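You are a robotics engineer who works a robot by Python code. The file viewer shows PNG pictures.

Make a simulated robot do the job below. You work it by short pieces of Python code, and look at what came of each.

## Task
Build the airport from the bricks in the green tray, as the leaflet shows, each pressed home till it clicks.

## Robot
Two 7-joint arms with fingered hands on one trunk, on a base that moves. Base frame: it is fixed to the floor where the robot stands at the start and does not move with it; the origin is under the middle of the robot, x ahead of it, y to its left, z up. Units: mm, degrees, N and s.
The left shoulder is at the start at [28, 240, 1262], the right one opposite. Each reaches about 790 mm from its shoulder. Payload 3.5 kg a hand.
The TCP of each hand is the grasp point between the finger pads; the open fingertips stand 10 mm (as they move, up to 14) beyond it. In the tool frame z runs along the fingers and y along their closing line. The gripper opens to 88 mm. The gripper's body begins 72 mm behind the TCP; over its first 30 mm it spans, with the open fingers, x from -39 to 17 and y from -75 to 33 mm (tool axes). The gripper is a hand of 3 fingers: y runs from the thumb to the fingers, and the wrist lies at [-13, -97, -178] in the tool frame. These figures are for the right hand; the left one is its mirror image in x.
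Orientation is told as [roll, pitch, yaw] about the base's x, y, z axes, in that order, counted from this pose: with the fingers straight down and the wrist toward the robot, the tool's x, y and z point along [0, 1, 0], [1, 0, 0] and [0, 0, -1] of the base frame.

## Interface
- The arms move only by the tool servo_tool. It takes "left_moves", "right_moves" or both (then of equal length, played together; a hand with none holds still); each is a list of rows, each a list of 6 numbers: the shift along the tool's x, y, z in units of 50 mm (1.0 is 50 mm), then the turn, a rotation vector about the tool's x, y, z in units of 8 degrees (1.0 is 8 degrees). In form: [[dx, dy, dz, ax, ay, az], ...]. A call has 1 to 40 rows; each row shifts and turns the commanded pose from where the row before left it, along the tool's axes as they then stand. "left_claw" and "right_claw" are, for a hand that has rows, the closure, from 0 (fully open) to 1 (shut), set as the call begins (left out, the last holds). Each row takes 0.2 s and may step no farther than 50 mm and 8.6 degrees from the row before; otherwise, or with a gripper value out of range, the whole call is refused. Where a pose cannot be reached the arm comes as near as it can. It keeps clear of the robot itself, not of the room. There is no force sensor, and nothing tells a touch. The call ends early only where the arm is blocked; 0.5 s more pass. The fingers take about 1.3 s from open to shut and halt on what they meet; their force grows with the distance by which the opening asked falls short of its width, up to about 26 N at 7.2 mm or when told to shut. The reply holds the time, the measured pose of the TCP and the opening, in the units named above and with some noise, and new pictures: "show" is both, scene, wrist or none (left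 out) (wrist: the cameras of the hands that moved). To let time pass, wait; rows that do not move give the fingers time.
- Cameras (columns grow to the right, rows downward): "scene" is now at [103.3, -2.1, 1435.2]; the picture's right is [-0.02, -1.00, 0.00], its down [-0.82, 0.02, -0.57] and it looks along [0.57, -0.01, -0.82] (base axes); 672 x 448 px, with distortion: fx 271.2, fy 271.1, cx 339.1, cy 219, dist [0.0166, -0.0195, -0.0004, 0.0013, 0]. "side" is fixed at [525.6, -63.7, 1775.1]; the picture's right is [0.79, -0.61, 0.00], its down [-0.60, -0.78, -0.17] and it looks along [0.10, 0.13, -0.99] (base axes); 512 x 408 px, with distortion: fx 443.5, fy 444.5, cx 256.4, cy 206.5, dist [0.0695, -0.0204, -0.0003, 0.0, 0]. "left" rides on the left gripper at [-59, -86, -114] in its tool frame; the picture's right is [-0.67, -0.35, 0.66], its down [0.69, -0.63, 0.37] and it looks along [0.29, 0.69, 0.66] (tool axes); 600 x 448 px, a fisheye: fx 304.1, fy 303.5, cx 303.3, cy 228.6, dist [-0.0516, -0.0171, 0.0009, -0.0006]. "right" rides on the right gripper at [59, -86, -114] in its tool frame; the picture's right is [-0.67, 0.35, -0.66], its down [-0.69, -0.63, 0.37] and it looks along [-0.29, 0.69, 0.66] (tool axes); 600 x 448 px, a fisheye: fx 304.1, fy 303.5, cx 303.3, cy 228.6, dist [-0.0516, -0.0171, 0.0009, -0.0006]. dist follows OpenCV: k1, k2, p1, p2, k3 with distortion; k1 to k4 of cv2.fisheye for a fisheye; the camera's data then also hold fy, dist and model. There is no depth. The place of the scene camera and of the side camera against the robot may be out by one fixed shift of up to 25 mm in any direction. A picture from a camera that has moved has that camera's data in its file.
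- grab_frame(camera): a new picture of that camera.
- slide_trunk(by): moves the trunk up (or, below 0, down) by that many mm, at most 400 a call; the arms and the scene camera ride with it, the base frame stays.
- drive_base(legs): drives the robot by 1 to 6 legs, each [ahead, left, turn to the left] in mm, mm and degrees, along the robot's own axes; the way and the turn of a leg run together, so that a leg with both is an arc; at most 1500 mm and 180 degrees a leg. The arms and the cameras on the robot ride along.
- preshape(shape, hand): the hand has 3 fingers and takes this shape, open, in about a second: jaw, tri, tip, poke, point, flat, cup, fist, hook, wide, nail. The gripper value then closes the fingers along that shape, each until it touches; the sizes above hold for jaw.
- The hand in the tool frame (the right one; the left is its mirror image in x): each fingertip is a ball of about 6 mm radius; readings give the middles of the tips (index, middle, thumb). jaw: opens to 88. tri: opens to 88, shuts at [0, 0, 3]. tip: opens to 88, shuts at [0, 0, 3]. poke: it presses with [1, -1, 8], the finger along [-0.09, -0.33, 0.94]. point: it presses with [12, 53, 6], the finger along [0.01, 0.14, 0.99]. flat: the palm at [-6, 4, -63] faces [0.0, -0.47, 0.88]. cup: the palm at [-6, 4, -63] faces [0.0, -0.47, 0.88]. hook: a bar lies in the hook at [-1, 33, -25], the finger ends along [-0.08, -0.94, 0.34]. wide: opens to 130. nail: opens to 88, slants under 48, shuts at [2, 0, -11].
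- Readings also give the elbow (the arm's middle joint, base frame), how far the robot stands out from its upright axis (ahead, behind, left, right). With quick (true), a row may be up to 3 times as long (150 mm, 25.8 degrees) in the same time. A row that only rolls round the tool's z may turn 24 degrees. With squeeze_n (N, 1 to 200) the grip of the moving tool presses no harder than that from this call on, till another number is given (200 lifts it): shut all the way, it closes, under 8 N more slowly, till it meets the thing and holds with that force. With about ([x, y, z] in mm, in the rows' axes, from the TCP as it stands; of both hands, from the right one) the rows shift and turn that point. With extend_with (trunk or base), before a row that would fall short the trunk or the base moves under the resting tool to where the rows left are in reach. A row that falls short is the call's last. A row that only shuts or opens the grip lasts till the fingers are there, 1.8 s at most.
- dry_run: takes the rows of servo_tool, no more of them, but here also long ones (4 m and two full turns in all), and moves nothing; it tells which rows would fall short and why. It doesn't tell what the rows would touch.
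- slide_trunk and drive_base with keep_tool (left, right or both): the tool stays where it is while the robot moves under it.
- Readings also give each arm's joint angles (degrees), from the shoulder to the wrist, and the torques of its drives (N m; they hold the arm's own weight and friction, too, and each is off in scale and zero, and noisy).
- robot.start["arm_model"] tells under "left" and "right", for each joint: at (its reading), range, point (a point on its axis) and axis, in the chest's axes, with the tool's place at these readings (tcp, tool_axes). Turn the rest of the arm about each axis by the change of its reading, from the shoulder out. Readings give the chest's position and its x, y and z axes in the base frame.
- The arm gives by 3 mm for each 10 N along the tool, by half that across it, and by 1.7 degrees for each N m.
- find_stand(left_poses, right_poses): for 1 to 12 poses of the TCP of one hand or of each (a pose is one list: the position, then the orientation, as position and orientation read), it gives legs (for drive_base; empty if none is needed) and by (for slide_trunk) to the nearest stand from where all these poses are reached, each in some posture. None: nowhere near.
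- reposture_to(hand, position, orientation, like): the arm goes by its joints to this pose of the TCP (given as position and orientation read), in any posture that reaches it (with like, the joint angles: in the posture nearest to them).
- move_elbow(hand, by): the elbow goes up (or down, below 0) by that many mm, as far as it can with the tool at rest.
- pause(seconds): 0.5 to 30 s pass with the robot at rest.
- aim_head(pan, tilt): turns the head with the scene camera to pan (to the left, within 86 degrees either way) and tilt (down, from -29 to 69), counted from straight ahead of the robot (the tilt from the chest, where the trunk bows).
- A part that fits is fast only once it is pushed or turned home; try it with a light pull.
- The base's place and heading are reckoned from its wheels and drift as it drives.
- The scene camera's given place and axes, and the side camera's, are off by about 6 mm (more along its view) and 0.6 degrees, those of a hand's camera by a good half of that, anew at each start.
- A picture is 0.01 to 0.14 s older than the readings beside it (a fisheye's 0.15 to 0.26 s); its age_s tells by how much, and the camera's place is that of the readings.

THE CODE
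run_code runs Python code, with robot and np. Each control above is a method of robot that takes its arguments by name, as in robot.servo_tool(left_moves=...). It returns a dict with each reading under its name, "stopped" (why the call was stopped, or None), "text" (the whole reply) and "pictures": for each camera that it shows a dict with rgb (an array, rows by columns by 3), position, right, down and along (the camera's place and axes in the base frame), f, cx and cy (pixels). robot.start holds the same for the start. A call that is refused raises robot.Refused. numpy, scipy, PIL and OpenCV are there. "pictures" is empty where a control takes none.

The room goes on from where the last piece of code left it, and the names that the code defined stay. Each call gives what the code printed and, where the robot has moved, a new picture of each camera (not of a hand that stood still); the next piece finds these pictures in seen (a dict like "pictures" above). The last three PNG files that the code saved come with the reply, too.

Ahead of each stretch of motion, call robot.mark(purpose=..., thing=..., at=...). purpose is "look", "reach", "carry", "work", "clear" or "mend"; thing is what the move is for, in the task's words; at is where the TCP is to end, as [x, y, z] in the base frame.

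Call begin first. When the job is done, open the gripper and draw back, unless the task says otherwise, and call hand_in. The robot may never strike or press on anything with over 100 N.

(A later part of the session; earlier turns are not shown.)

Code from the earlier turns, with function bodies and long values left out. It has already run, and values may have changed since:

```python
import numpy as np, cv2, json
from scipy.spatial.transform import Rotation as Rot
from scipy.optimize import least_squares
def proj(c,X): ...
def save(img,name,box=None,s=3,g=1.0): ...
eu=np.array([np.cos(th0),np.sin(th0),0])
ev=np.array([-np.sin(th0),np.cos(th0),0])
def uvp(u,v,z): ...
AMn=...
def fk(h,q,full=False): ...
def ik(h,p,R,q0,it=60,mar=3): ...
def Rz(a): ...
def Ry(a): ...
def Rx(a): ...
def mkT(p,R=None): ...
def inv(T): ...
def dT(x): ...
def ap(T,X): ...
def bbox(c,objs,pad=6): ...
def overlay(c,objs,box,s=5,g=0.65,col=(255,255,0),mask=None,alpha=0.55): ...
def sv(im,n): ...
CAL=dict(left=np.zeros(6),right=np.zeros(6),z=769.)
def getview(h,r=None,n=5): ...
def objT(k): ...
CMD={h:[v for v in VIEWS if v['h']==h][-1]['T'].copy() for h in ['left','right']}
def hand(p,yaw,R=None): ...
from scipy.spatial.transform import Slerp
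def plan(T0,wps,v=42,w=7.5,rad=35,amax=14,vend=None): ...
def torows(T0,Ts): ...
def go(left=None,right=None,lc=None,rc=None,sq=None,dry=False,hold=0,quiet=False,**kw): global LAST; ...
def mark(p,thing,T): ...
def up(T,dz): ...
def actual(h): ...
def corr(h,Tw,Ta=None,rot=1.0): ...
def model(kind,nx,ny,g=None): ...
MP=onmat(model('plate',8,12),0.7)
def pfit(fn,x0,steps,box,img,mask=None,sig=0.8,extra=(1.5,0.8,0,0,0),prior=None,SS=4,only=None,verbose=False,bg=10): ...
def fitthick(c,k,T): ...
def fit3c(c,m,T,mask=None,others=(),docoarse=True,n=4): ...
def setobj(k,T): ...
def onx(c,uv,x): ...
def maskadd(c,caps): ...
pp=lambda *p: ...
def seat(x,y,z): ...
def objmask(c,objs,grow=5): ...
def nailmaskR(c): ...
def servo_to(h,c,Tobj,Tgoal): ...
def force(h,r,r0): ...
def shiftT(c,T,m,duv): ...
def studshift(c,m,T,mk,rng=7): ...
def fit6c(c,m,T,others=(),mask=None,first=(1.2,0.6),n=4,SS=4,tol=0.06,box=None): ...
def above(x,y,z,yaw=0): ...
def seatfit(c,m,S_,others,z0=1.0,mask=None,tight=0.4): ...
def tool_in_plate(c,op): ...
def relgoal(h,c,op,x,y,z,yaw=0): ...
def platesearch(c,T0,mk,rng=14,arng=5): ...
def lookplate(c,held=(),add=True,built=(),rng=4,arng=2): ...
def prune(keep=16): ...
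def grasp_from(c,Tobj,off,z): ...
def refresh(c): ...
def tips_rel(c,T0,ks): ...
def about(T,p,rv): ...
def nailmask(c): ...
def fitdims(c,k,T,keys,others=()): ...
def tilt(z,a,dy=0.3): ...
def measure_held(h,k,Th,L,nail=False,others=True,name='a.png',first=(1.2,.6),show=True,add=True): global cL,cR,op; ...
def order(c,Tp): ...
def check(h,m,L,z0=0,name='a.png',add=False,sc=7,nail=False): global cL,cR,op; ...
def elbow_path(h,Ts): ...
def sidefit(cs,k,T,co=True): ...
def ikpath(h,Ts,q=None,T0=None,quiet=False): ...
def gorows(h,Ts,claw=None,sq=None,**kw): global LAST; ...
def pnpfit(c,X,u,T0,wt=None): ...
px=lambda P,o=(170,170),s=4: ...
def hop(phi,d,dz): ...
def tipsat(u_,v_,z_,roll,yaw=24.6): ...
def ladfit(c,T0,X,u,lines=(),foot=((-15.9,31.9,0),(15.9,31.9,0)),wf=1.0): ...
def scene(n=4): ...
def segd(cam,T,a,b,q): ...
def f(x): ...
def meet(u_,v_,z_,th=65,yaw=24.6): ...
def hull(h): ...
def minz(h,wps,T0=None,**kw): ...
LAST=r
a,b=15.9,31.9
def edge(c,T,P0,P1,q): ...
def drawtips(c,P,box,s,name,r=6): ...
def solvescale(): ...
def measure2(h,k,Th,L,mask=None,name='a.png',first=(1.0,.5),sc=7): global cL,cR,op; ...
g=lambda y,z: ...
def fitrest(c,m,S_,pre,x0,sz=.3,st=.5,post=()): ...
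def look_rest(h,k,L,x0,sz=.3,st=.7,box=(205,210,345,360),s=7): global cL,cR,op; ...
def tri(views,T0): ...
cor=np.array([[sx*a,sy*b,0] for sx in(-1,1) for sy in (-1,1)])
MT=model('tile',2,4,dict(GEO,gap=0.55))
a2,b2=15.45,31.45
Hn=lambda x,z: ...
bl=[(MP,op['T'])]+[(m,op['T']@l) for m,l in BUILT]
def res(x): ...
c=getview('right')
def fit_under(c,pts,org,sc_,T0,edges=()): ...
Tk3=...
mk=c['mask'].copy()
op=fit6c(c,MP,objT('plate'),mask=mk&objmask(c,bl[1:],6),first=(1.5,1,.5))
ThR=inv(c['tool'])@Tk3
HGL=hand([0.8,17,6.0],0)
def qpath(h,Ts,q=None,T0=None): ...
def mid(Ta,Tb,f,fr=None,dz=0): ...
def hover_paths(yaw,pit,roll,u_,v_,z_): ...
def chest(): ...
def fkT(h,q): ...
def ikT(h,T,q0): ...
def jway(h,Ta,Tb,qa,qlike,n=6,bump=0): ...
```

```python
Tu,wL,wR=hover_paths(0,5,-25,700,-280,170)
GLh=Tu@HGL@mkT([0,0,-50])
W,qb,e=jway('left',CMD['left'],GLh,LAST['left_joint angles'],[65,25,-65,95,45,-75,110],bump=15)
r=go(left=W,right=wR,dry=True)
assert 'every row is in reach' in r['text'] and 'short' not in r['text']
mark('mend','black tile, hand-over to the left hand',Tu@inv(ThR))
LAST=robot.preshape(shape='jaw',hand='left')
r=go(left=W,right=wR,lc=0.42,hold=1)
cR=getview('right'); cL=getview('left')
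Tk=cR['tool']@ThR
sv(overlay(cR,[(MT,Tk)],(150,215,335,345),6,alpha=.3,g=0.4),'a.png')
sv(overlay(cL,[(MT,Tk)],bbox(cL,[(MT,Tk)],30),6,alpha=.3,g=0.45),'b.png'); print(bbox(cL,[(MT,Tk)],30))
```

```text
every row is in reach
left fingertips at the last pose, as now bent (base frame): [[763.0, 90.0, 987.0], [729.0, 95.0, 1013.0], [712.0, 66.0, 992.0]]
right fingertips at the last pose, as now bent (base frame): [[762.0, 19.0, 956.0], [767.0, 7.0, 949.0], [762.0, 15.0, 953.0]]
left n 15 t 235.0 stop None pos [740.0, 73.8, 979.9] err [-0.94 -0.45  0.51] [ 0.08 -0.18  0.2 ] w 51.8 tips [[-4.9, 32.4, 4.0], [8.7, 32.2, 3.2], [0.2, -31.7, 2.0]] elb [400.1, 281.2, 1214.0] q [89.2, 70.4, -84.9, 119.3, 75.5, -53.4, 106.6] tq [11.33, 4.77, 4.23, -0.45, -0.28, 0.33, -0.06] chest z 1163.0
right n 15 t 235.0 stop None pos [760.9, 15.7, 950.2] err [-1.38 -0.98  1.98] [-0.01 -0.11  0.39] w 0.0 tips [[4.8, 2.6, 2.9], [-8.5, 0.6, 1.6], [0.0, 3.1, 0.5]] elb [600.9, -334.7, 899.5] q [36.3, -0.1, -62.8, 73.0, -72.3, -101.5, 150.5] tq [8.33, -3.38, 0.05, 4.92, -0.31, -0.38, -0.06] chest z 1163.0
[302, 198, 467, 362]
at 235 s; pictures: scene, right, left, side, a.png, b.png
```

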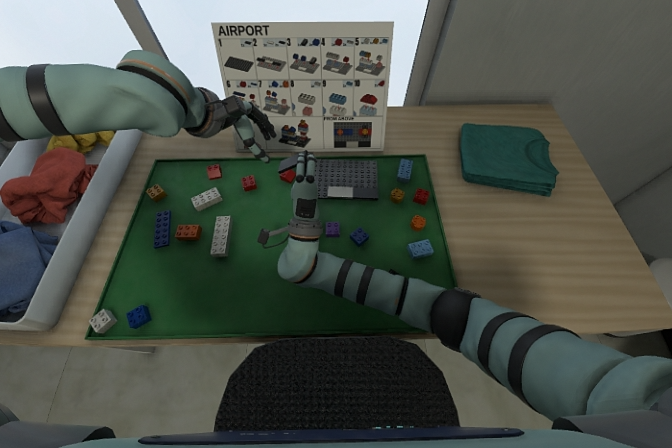

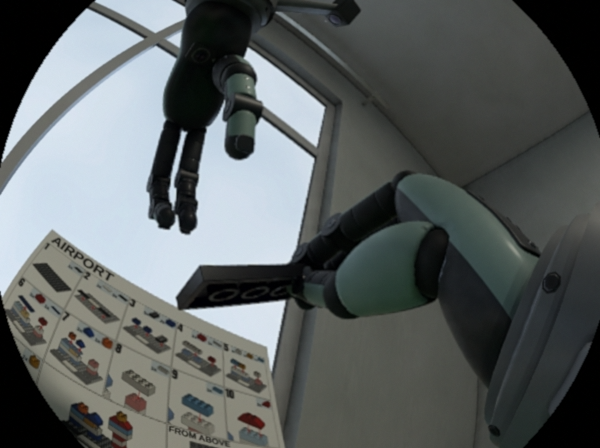

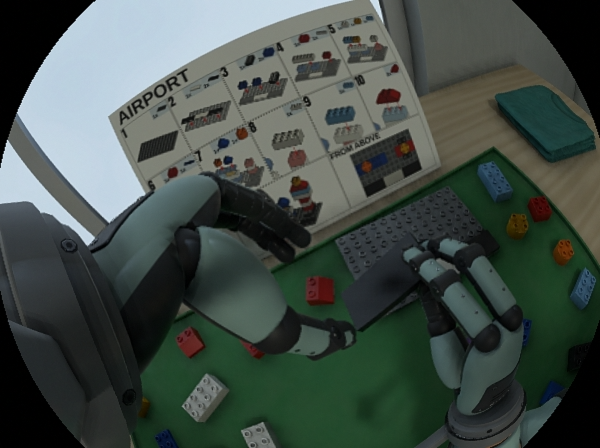

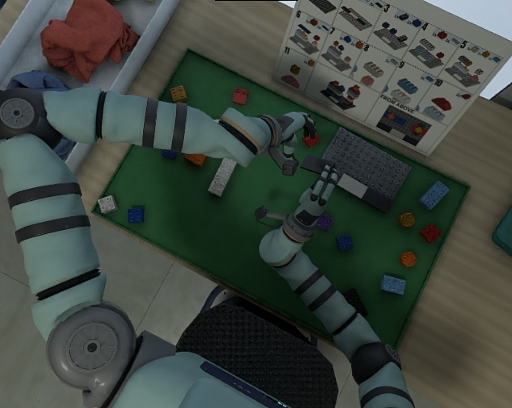

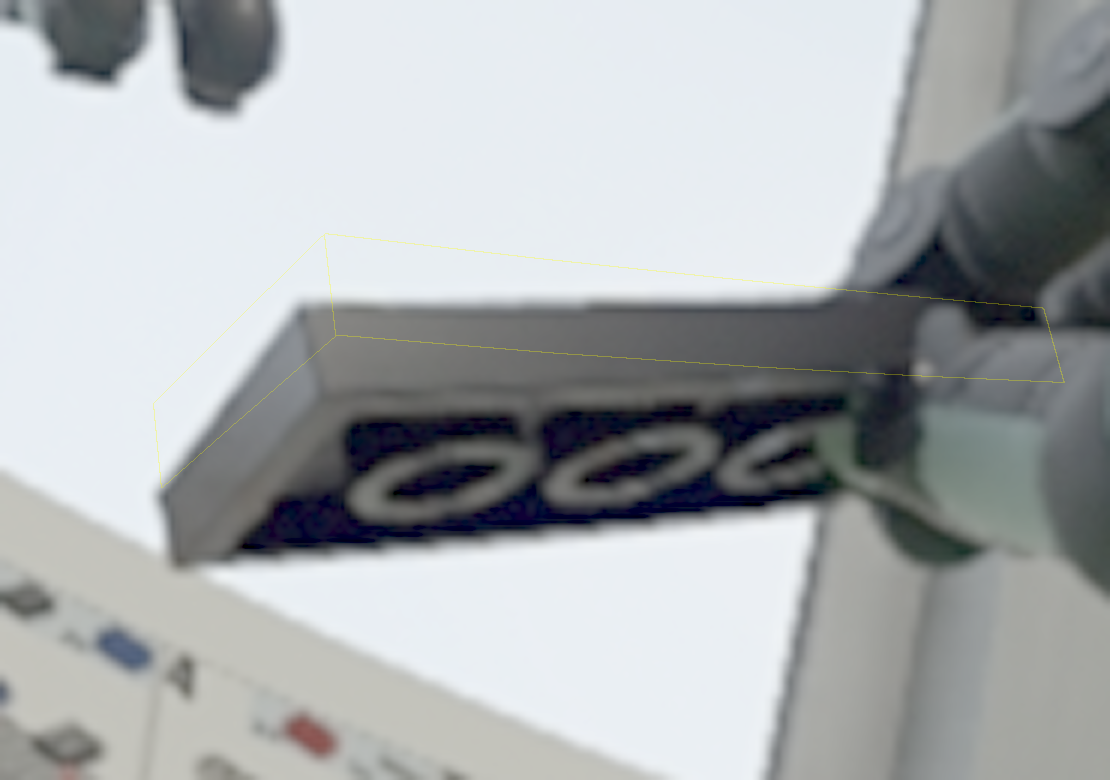

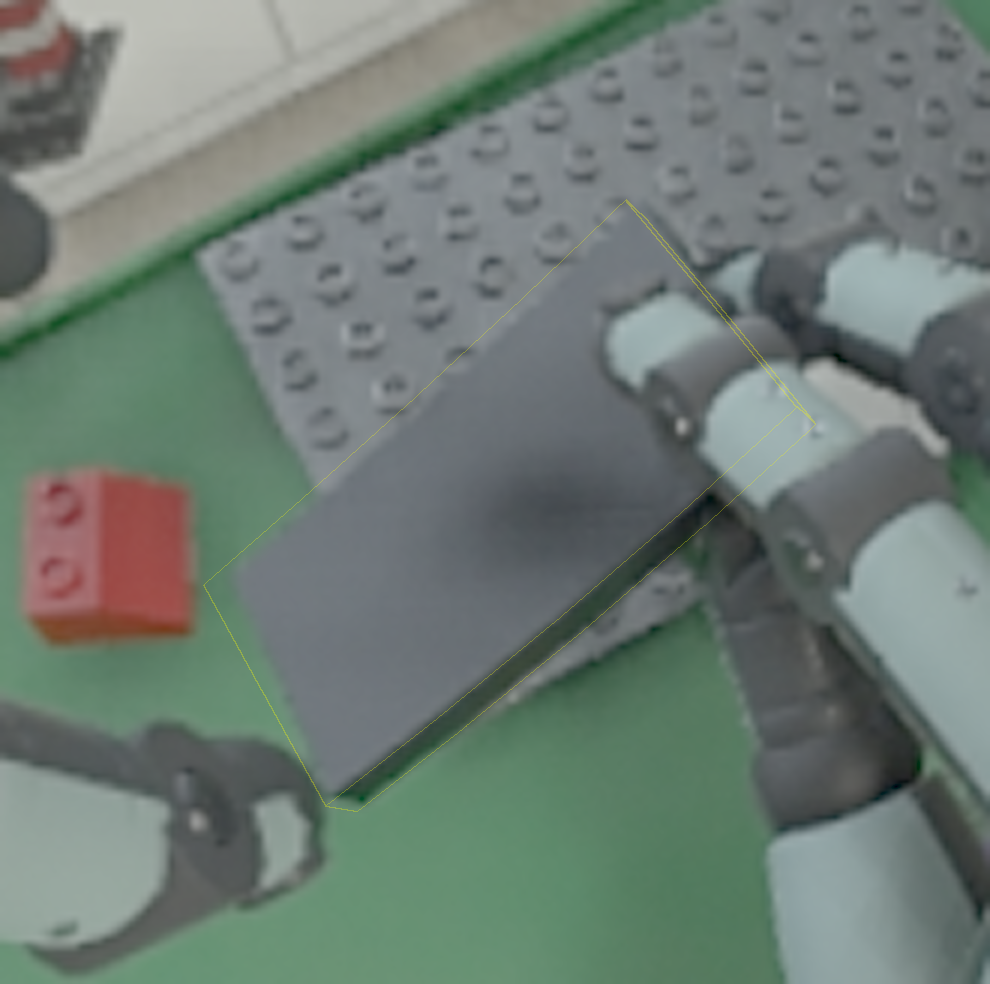

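```python
XR=np.array([[-a2,b2,6.4],[-a,b,0.2],[a,b,0.2],[a2,b2,6.4],[0,16,0],[0,0,0],[0,-16,0]])
uR=px([(303,304),(325,398),(178,568),(159,495),(440,481),(630,468),(795,455)],(150,215),6)
XL=np.array([[a2,b2,6.4],[-a2,b2,6.4],[-a,b,0.2],[a2,-b2,6.4]]); uL=px([(234,572),(335,795),(363,803),(636,203)],(302,198),6)
T0=Tk
def res(x):
    T=T0@dT(x[:6]); T2=T@dT(x[6:])
    return np.r_[(proj(cR,ap(T,XR))-uR).ravel()/0.5,edge(cR,T,[-a2,-32,6.4],[-a2,32,6.4],px([(820,298)],(150,215),6)[0])/0.5,edge(cR,T,[a,-32,0],[a,32,0],px([(800,500)],(150,215),6)[0])/0.5,
      (proj(cL,ap(T2,XL))-uL).ravel()/0.5,edge(cL,T2,[-a2,-32,6.4],[-a2,32,6.4],px([(700,492)],(302,198),6)[0])/0.5,x[6:9]/1.2,x[9:]/0.3]
s=least_squares(res,np.zeros(12)); print(s.x,s.fun.round(1),np.sqrt(np.diag(np.linalg.inv(s.jac.T@s.jac))))
TkR=T0@dT(s.x[:6]); TkL=TkR@dT(s.x[6:])
print(ap(inv(TkL)@cL['tool'],LAST['left_fingertips']))
PL=ap(cL['tool'],LAST['left_fingertips']); PR=ap(cR['tool'],LAST['right_fingertips'])
drawtips(cR,PL,np.array([130,110,290,250]),6,'a.png',5.4)
```

```text
[ 2.04 -1.13 -1.37 -5.1   4.23 -2.56 -1.34  0.55 -1.26  0.08 -0.02 -0.18] [ 0.2  1.2 -1.1  0.3 -1.8  0.6  1.  -2.   1.6  0.6  0.2 -0.4 -0.2 -1.6 -1.1  2.5 -0.   0.7 -0.7 -0.6  0.8  0.5 -0.1 -0.7 -0.2 -1.1  0.5 -1.   0.3 -0.1 -0.6] [0.51 0.3  0.2  0.21 0.35 0.25 0.65 0.43 0.66 0.28 0.29 0.26]
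[[ 29.34  10.35  55.02]
 [ 28.44  23.81  56.94]
 [-34.9   12.59  52.59]]
at 235 s; pictures: a.png
```

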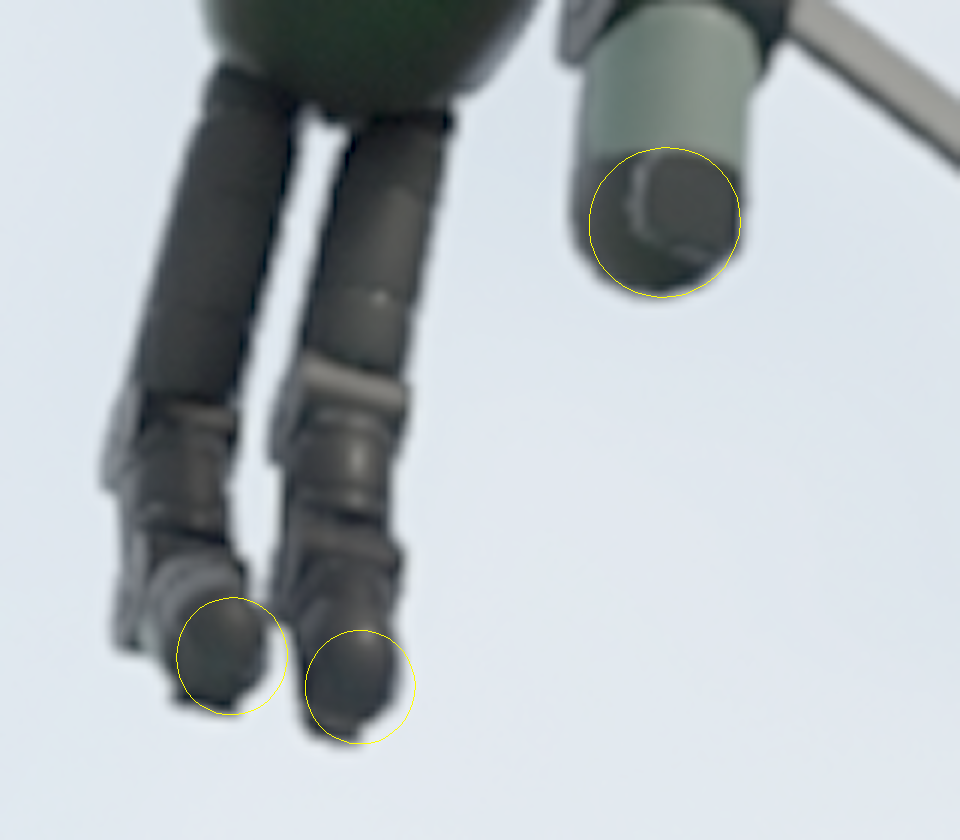

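```python
TkM=mid(TkR,TkL,0.4); HGL=hand([1.0,15,6.0],0,Ry(-1.5))
G=corr('left',TkM@HGL,Ta=cL['tool'])
mark('mend','black tile, hand-over to the left hand',G)
r=go(left=[G@mkT([0,0,-22]),G],lc=0.50,hold=1,amax=12,rad=10)
cRo=cR; cR=getview('right'); cL=getview('left')
PL=ap(cL['tool'],LAST['left_fingertips']); print(ap(inv(TkM),PL))
Tk=cR['tool']@inv(cRo['tool'])@TkR
im=overlay(cR,[(MT,Tk)],(150,215,335,345),6,alpha=.3,g=0.45); sv(im,'a.png')
drawtips(cR,PL,np.array([150,215,335,345]),6,'c.png',5.4)
sv(overlay(cL,[(MT,TkL)],bbox(cL,[(MT,TkL)],30),6,alpha=.3,g=0.45),'b.png'); print(bbox(cL,[(MT,TkL)],30))
```

```text
left n 5 t 236.2 stop None pos [747.4, 51.0, 934.7] err [-1.72 -0.18 -0.52] [-0.25 -0.12  0.34] w 43.1 tips [[-4.8, 28.3, 4.4], [9.5, 27.9, 3.1], [-0.2, -28.2, 2.7]] elb [418.1, 280.3, 1183.6] q [82.5, 65.7, -85.3, 115.8, 67.6, -44.3, 105.6] tq [12.31, 6.68, 4.18, 0.94, -0.21, 0.42, -0.01] chest z 1163.0
[[ 28.57  10.98   1.9 ]
 [ 28.11  25.28   3.14]
 [-27.96  15.47   2.19]]
[249, 167, 434, 355]
at 236 s; pictures: scene, left, side, a.png, c.png, b.png
```

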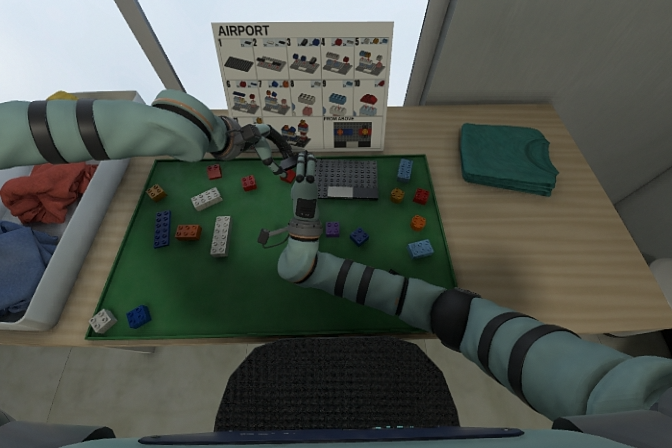

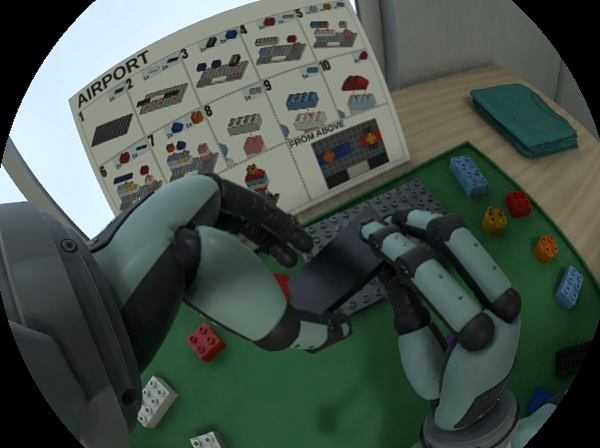

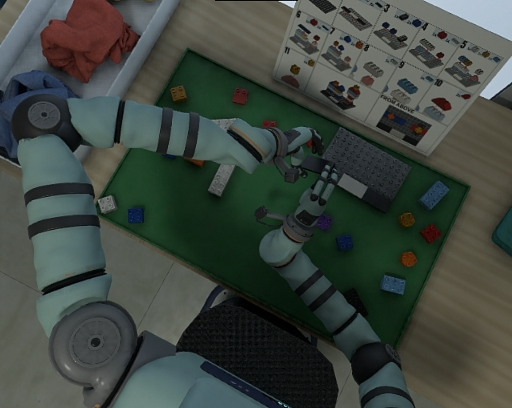

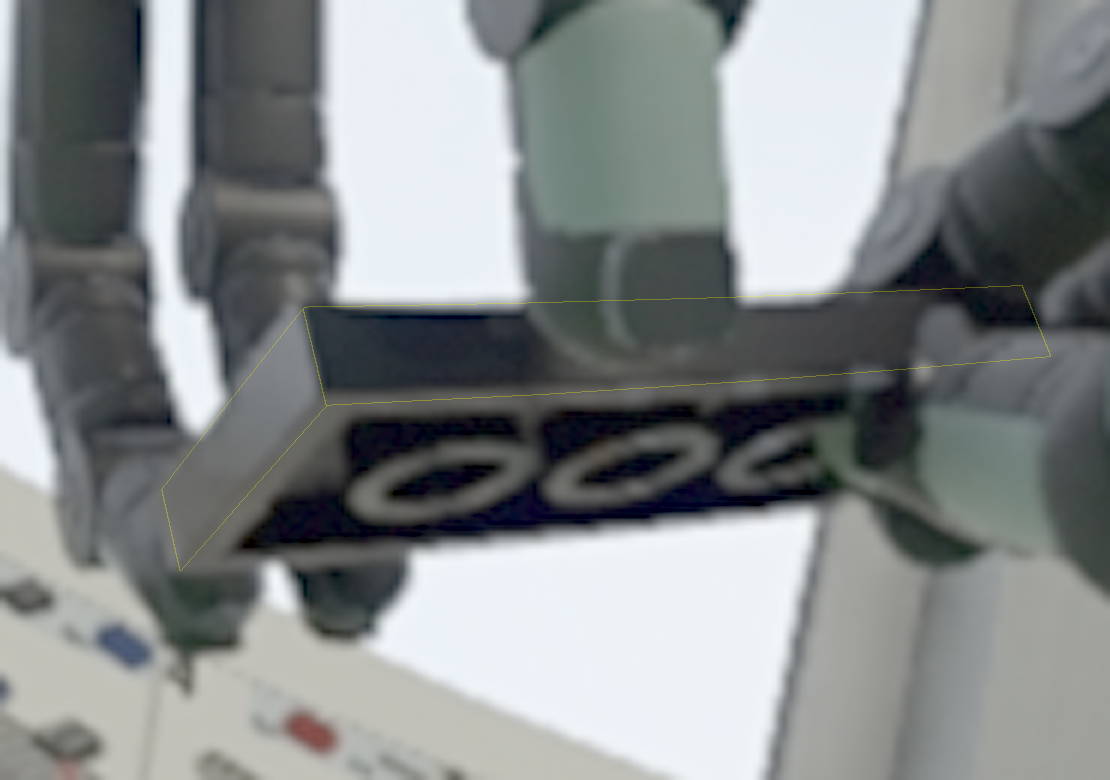

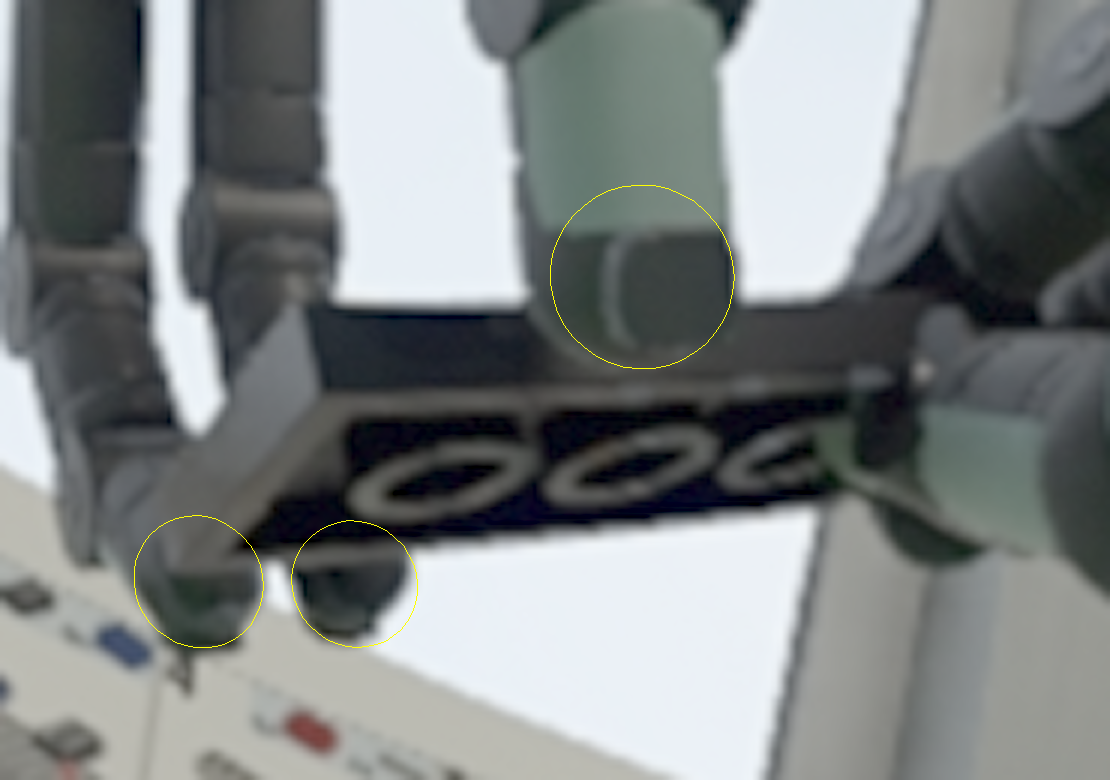

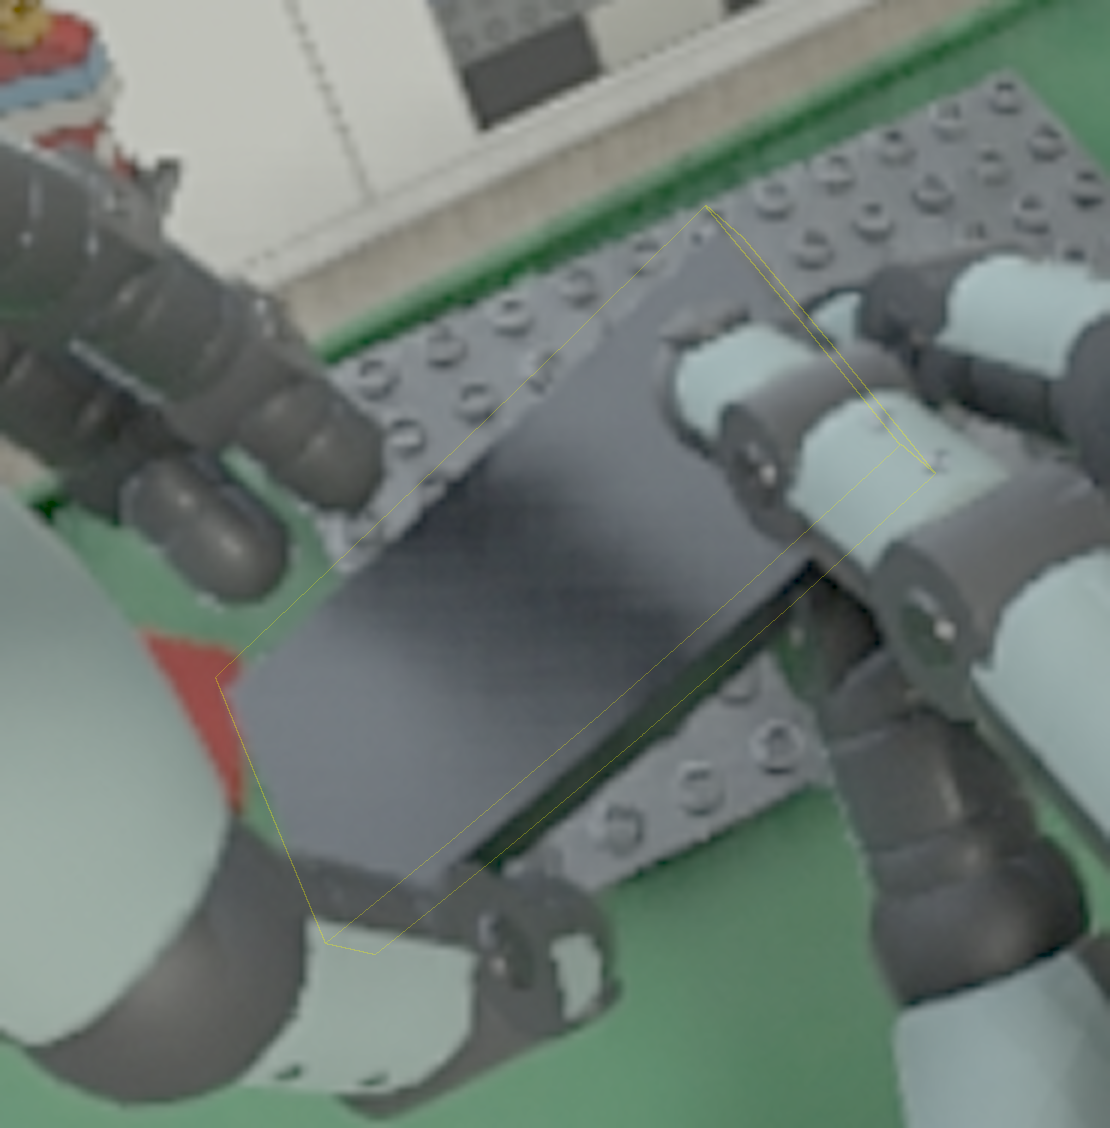

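```python
G=CMD['left']@mkT([0,-1.8,0.2])
r=gorows('left',[G]*5,claw=0.75,sq=10)
cR=getview('right'); cL=getview('left')
PL=ap(cL['tool'],LAST['left_fingertips']); print(ap(inv(TkR),PL))
drawtips(cR,PL,np.array([150,215,335,345]),6,'a.png',5.4)
save(cL['rgb'],'b.png',(249,167,434,355),6,0.45)
```

```text
left t 237.3 stop None pos [745.3, 49.4, 935.5] err [-2.17 -1.04  0.25] w 27.2 tips [[-5.3, 19.0, 3.9], [9.3, 19.1, 3.6], [-0.5, -20.7, 2.2]] tq [11.82, 6.06, 4.3, 1.19, -0.19, 0.47, -0.01]
[[ 16.75  10.11   1.17]
 [ 16.84  24.71   1.46]
 [-22.98  14.9    1.92]]
at 237 s; pictures: scene, left, side, a.png, b.png
```

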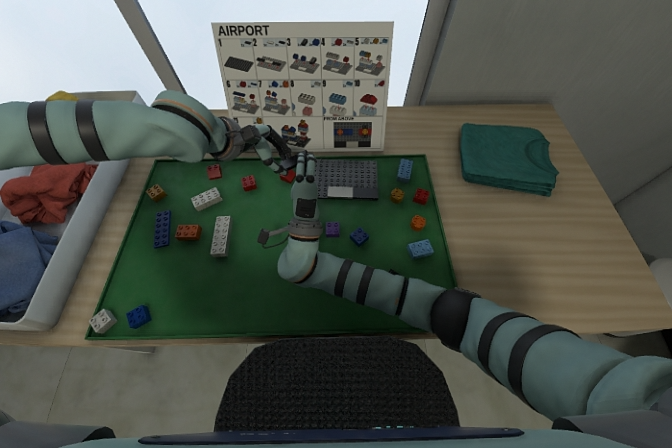

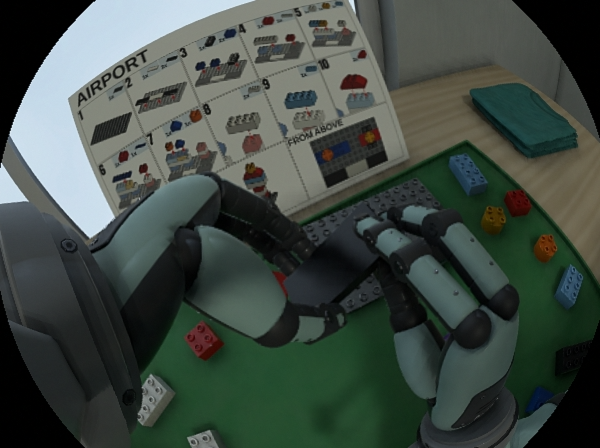

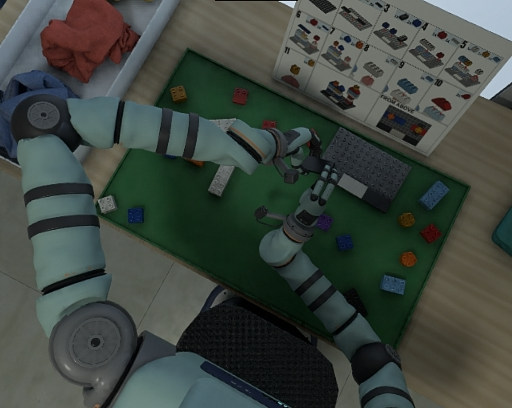

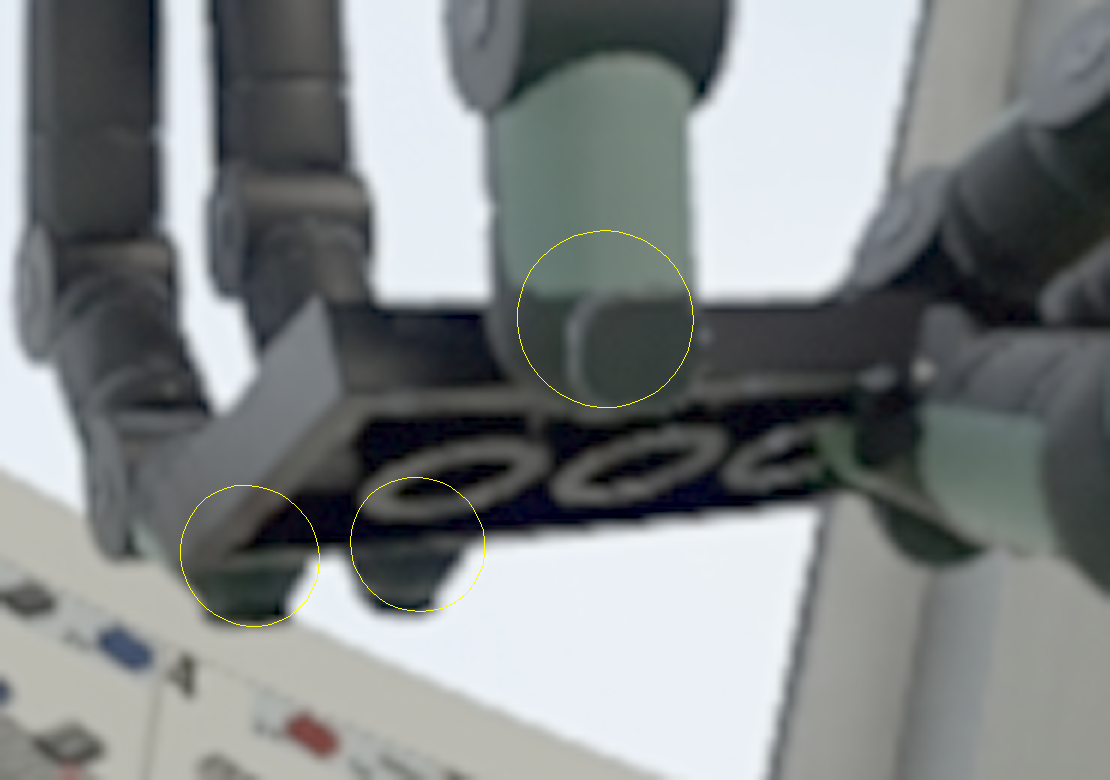

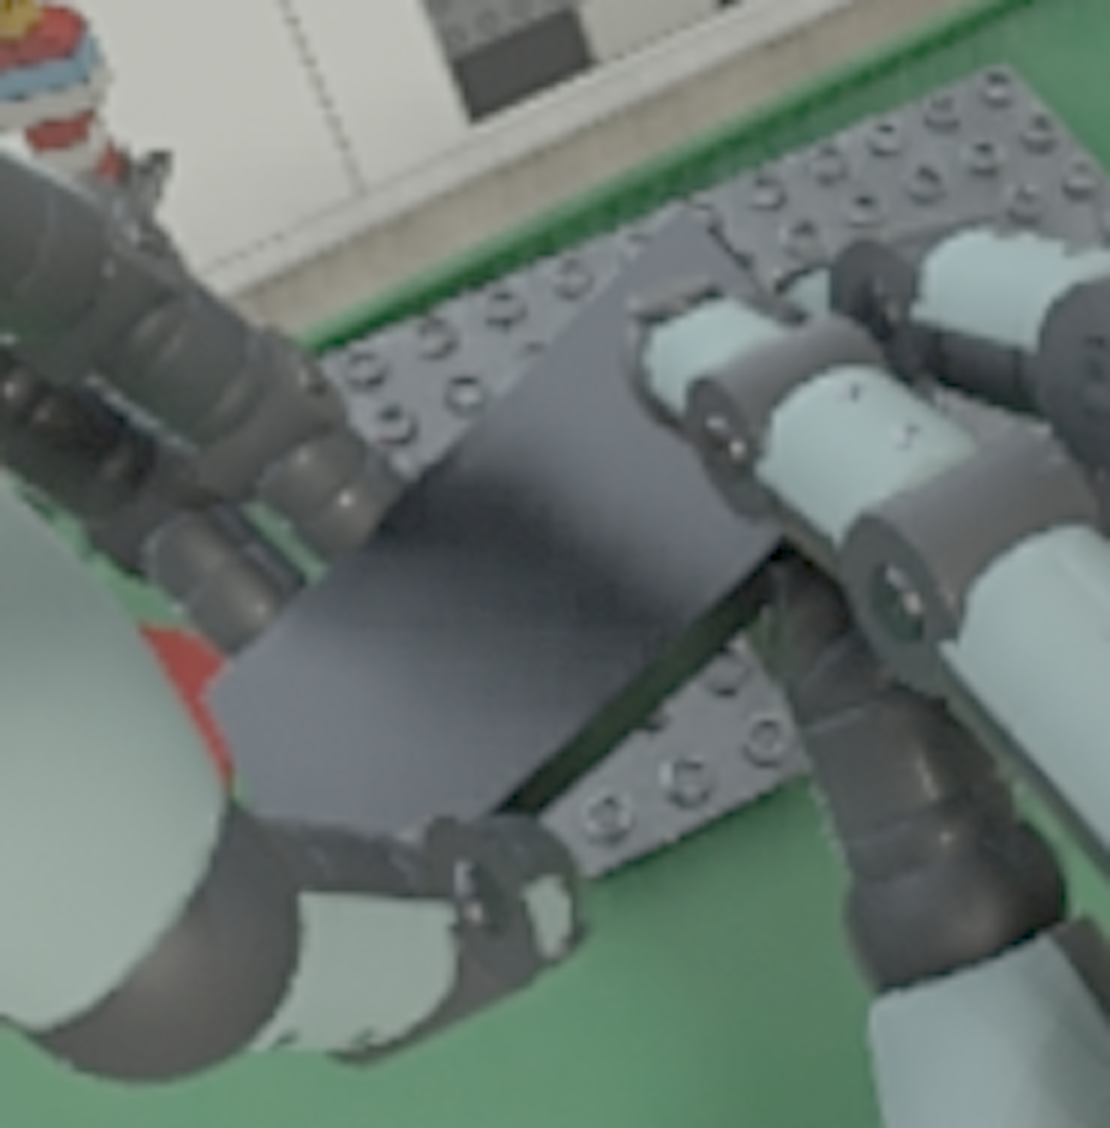

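```python
G0=CMD['left']; G=G0@mkT([-8.2,0,-2.1])
mark('mend','black tile, hand-over to the left hand',G)
r=gorows('left',[G0,G0,mid(G0,G,0.5),G,G,G],claw=0.58)
cR=getview('right'); cL=getview('left')
PL=ap(cL['tool'],LAST['left_fingertips']); print(ap(inv(TkR),PL))
drawtips(cR,PL,np.array([150,215,335,345]),6,'a.png',5.4)
save(cL['rgb'],'b.png',(249,167,434,355),6,0.45)
```

```text
left t 239.5 stop None pos [749.8, 44.6, 941.3] err [-0.45 -0.46  0.14] w 35.4 tips [[-5.3, 25.5, 4.9], [8.2, 24.4, 3.2], [-0.2, -25.6, 1.4]] tq [11.39, 5.97, 4.3, 0.39, -0.22, 0.41, -0.05]
[[ 24.66   2.17   3.55]
 [ 23.5   15.67   5.21]
 [-26.52   7.21   5.74]]
at 240 s; pictures: scene, left, side, a.png, b.png
```

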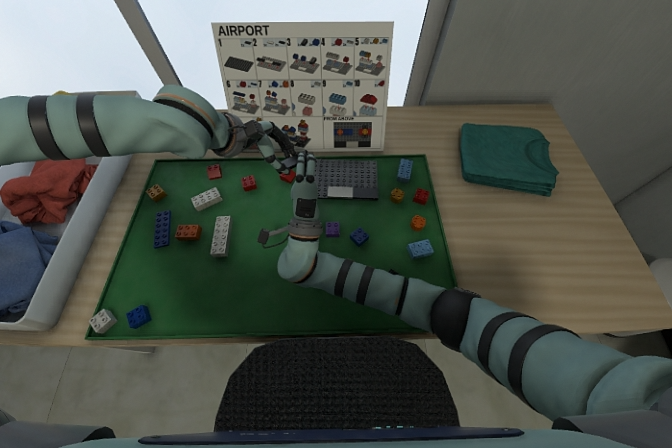

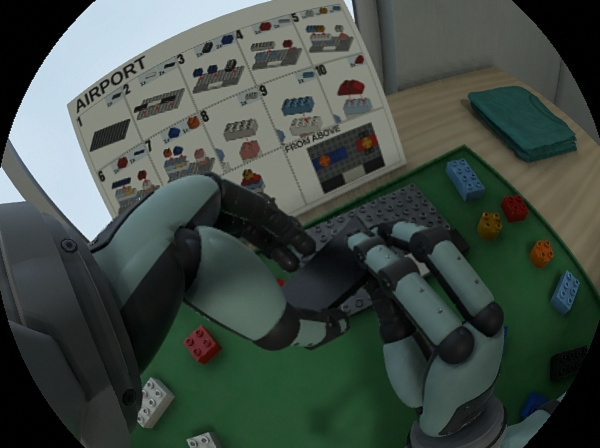

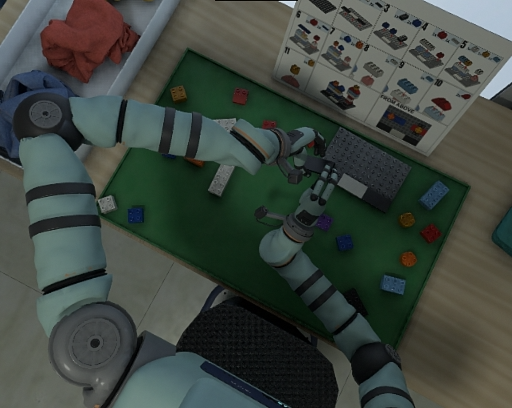

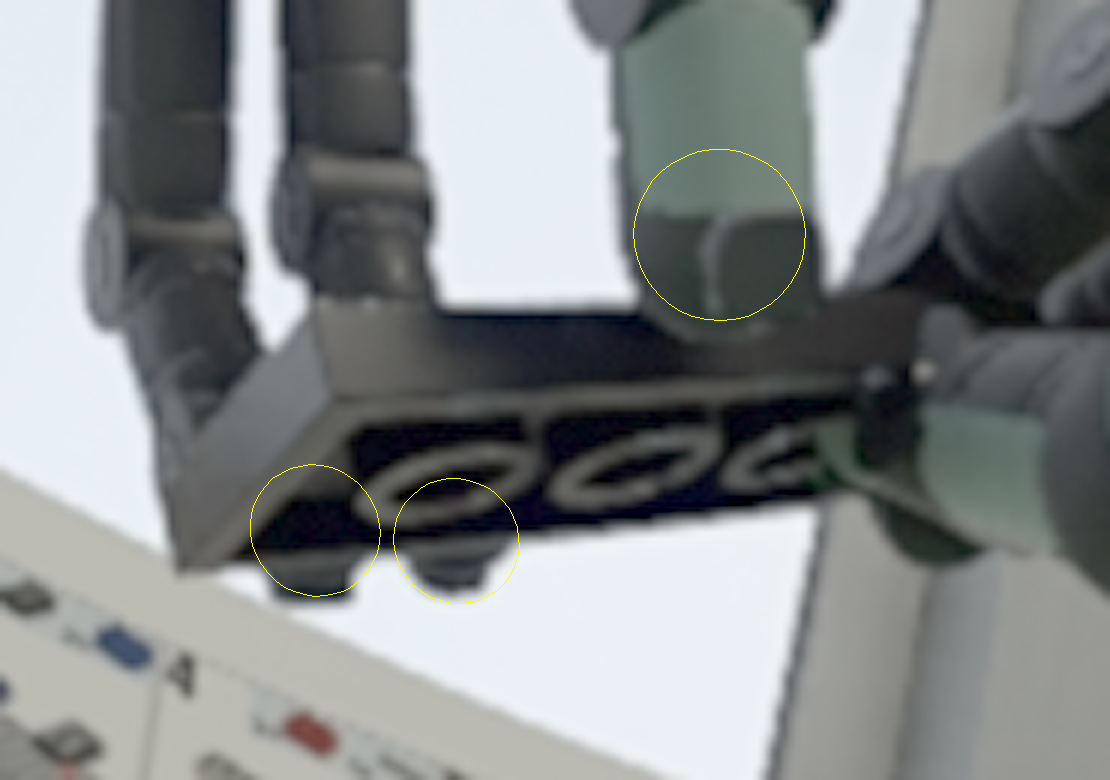

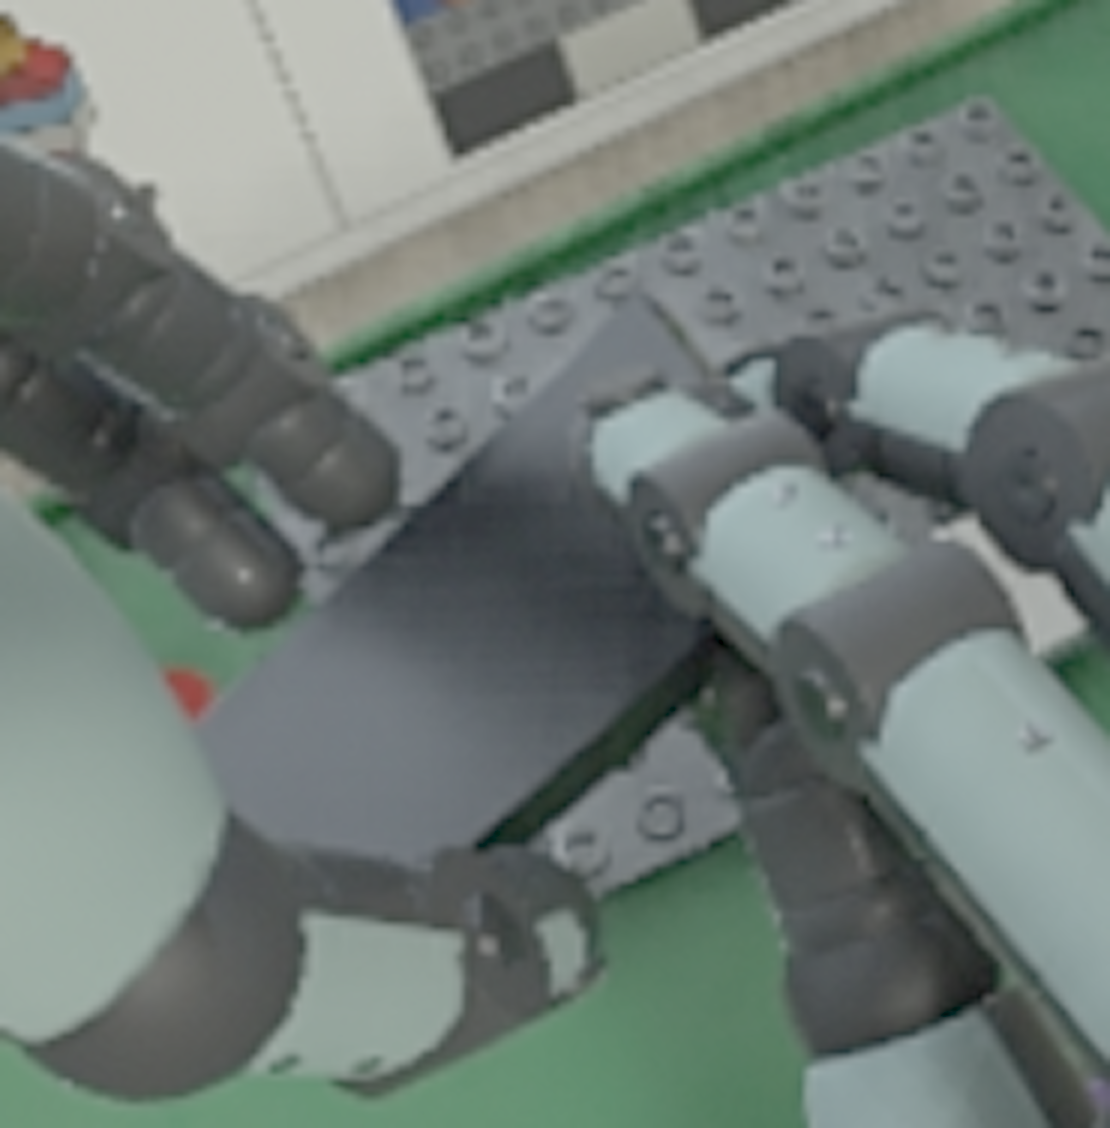

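```python
G=CMD['left']@dT(np.array([0,-0.8,0.8,-2.0,0,0]))
r=gorows('left',[G]*5,claw=0.75,sq=10)
cR=getview('right'); cL=getview('left')
PL=ap(cL['tool'],LAST['left_fingertips']); print(ap(inv(TkR),PL))
drawtips(cR,PL,np.array([150,215,335,345]),6,'a.png',5.4)
save(cL['rgb'],'b.png',(249,167,434,355),6,0.45)
```

```text
left t 240.7 stop None pos [747.3, 44.1, 941.2] err [-2.29 -0.27  0.63] w 28.4 tips [[-6.3, 18.7, 3.2], [9.9, 20.3, 2.4], [-0.4, -19.4, 2.2]] tq [12.02, 5.9, 4.49, 0.91, -0.13, 0.54, -0.06]
[[ 16.4    0.72   4.26]
 [ 17.97  16.92   5.1 ]
 [-21.69   6.65   3.1 ]]
at 241 s; pictures: scene, left, side, a.png, b.png
```

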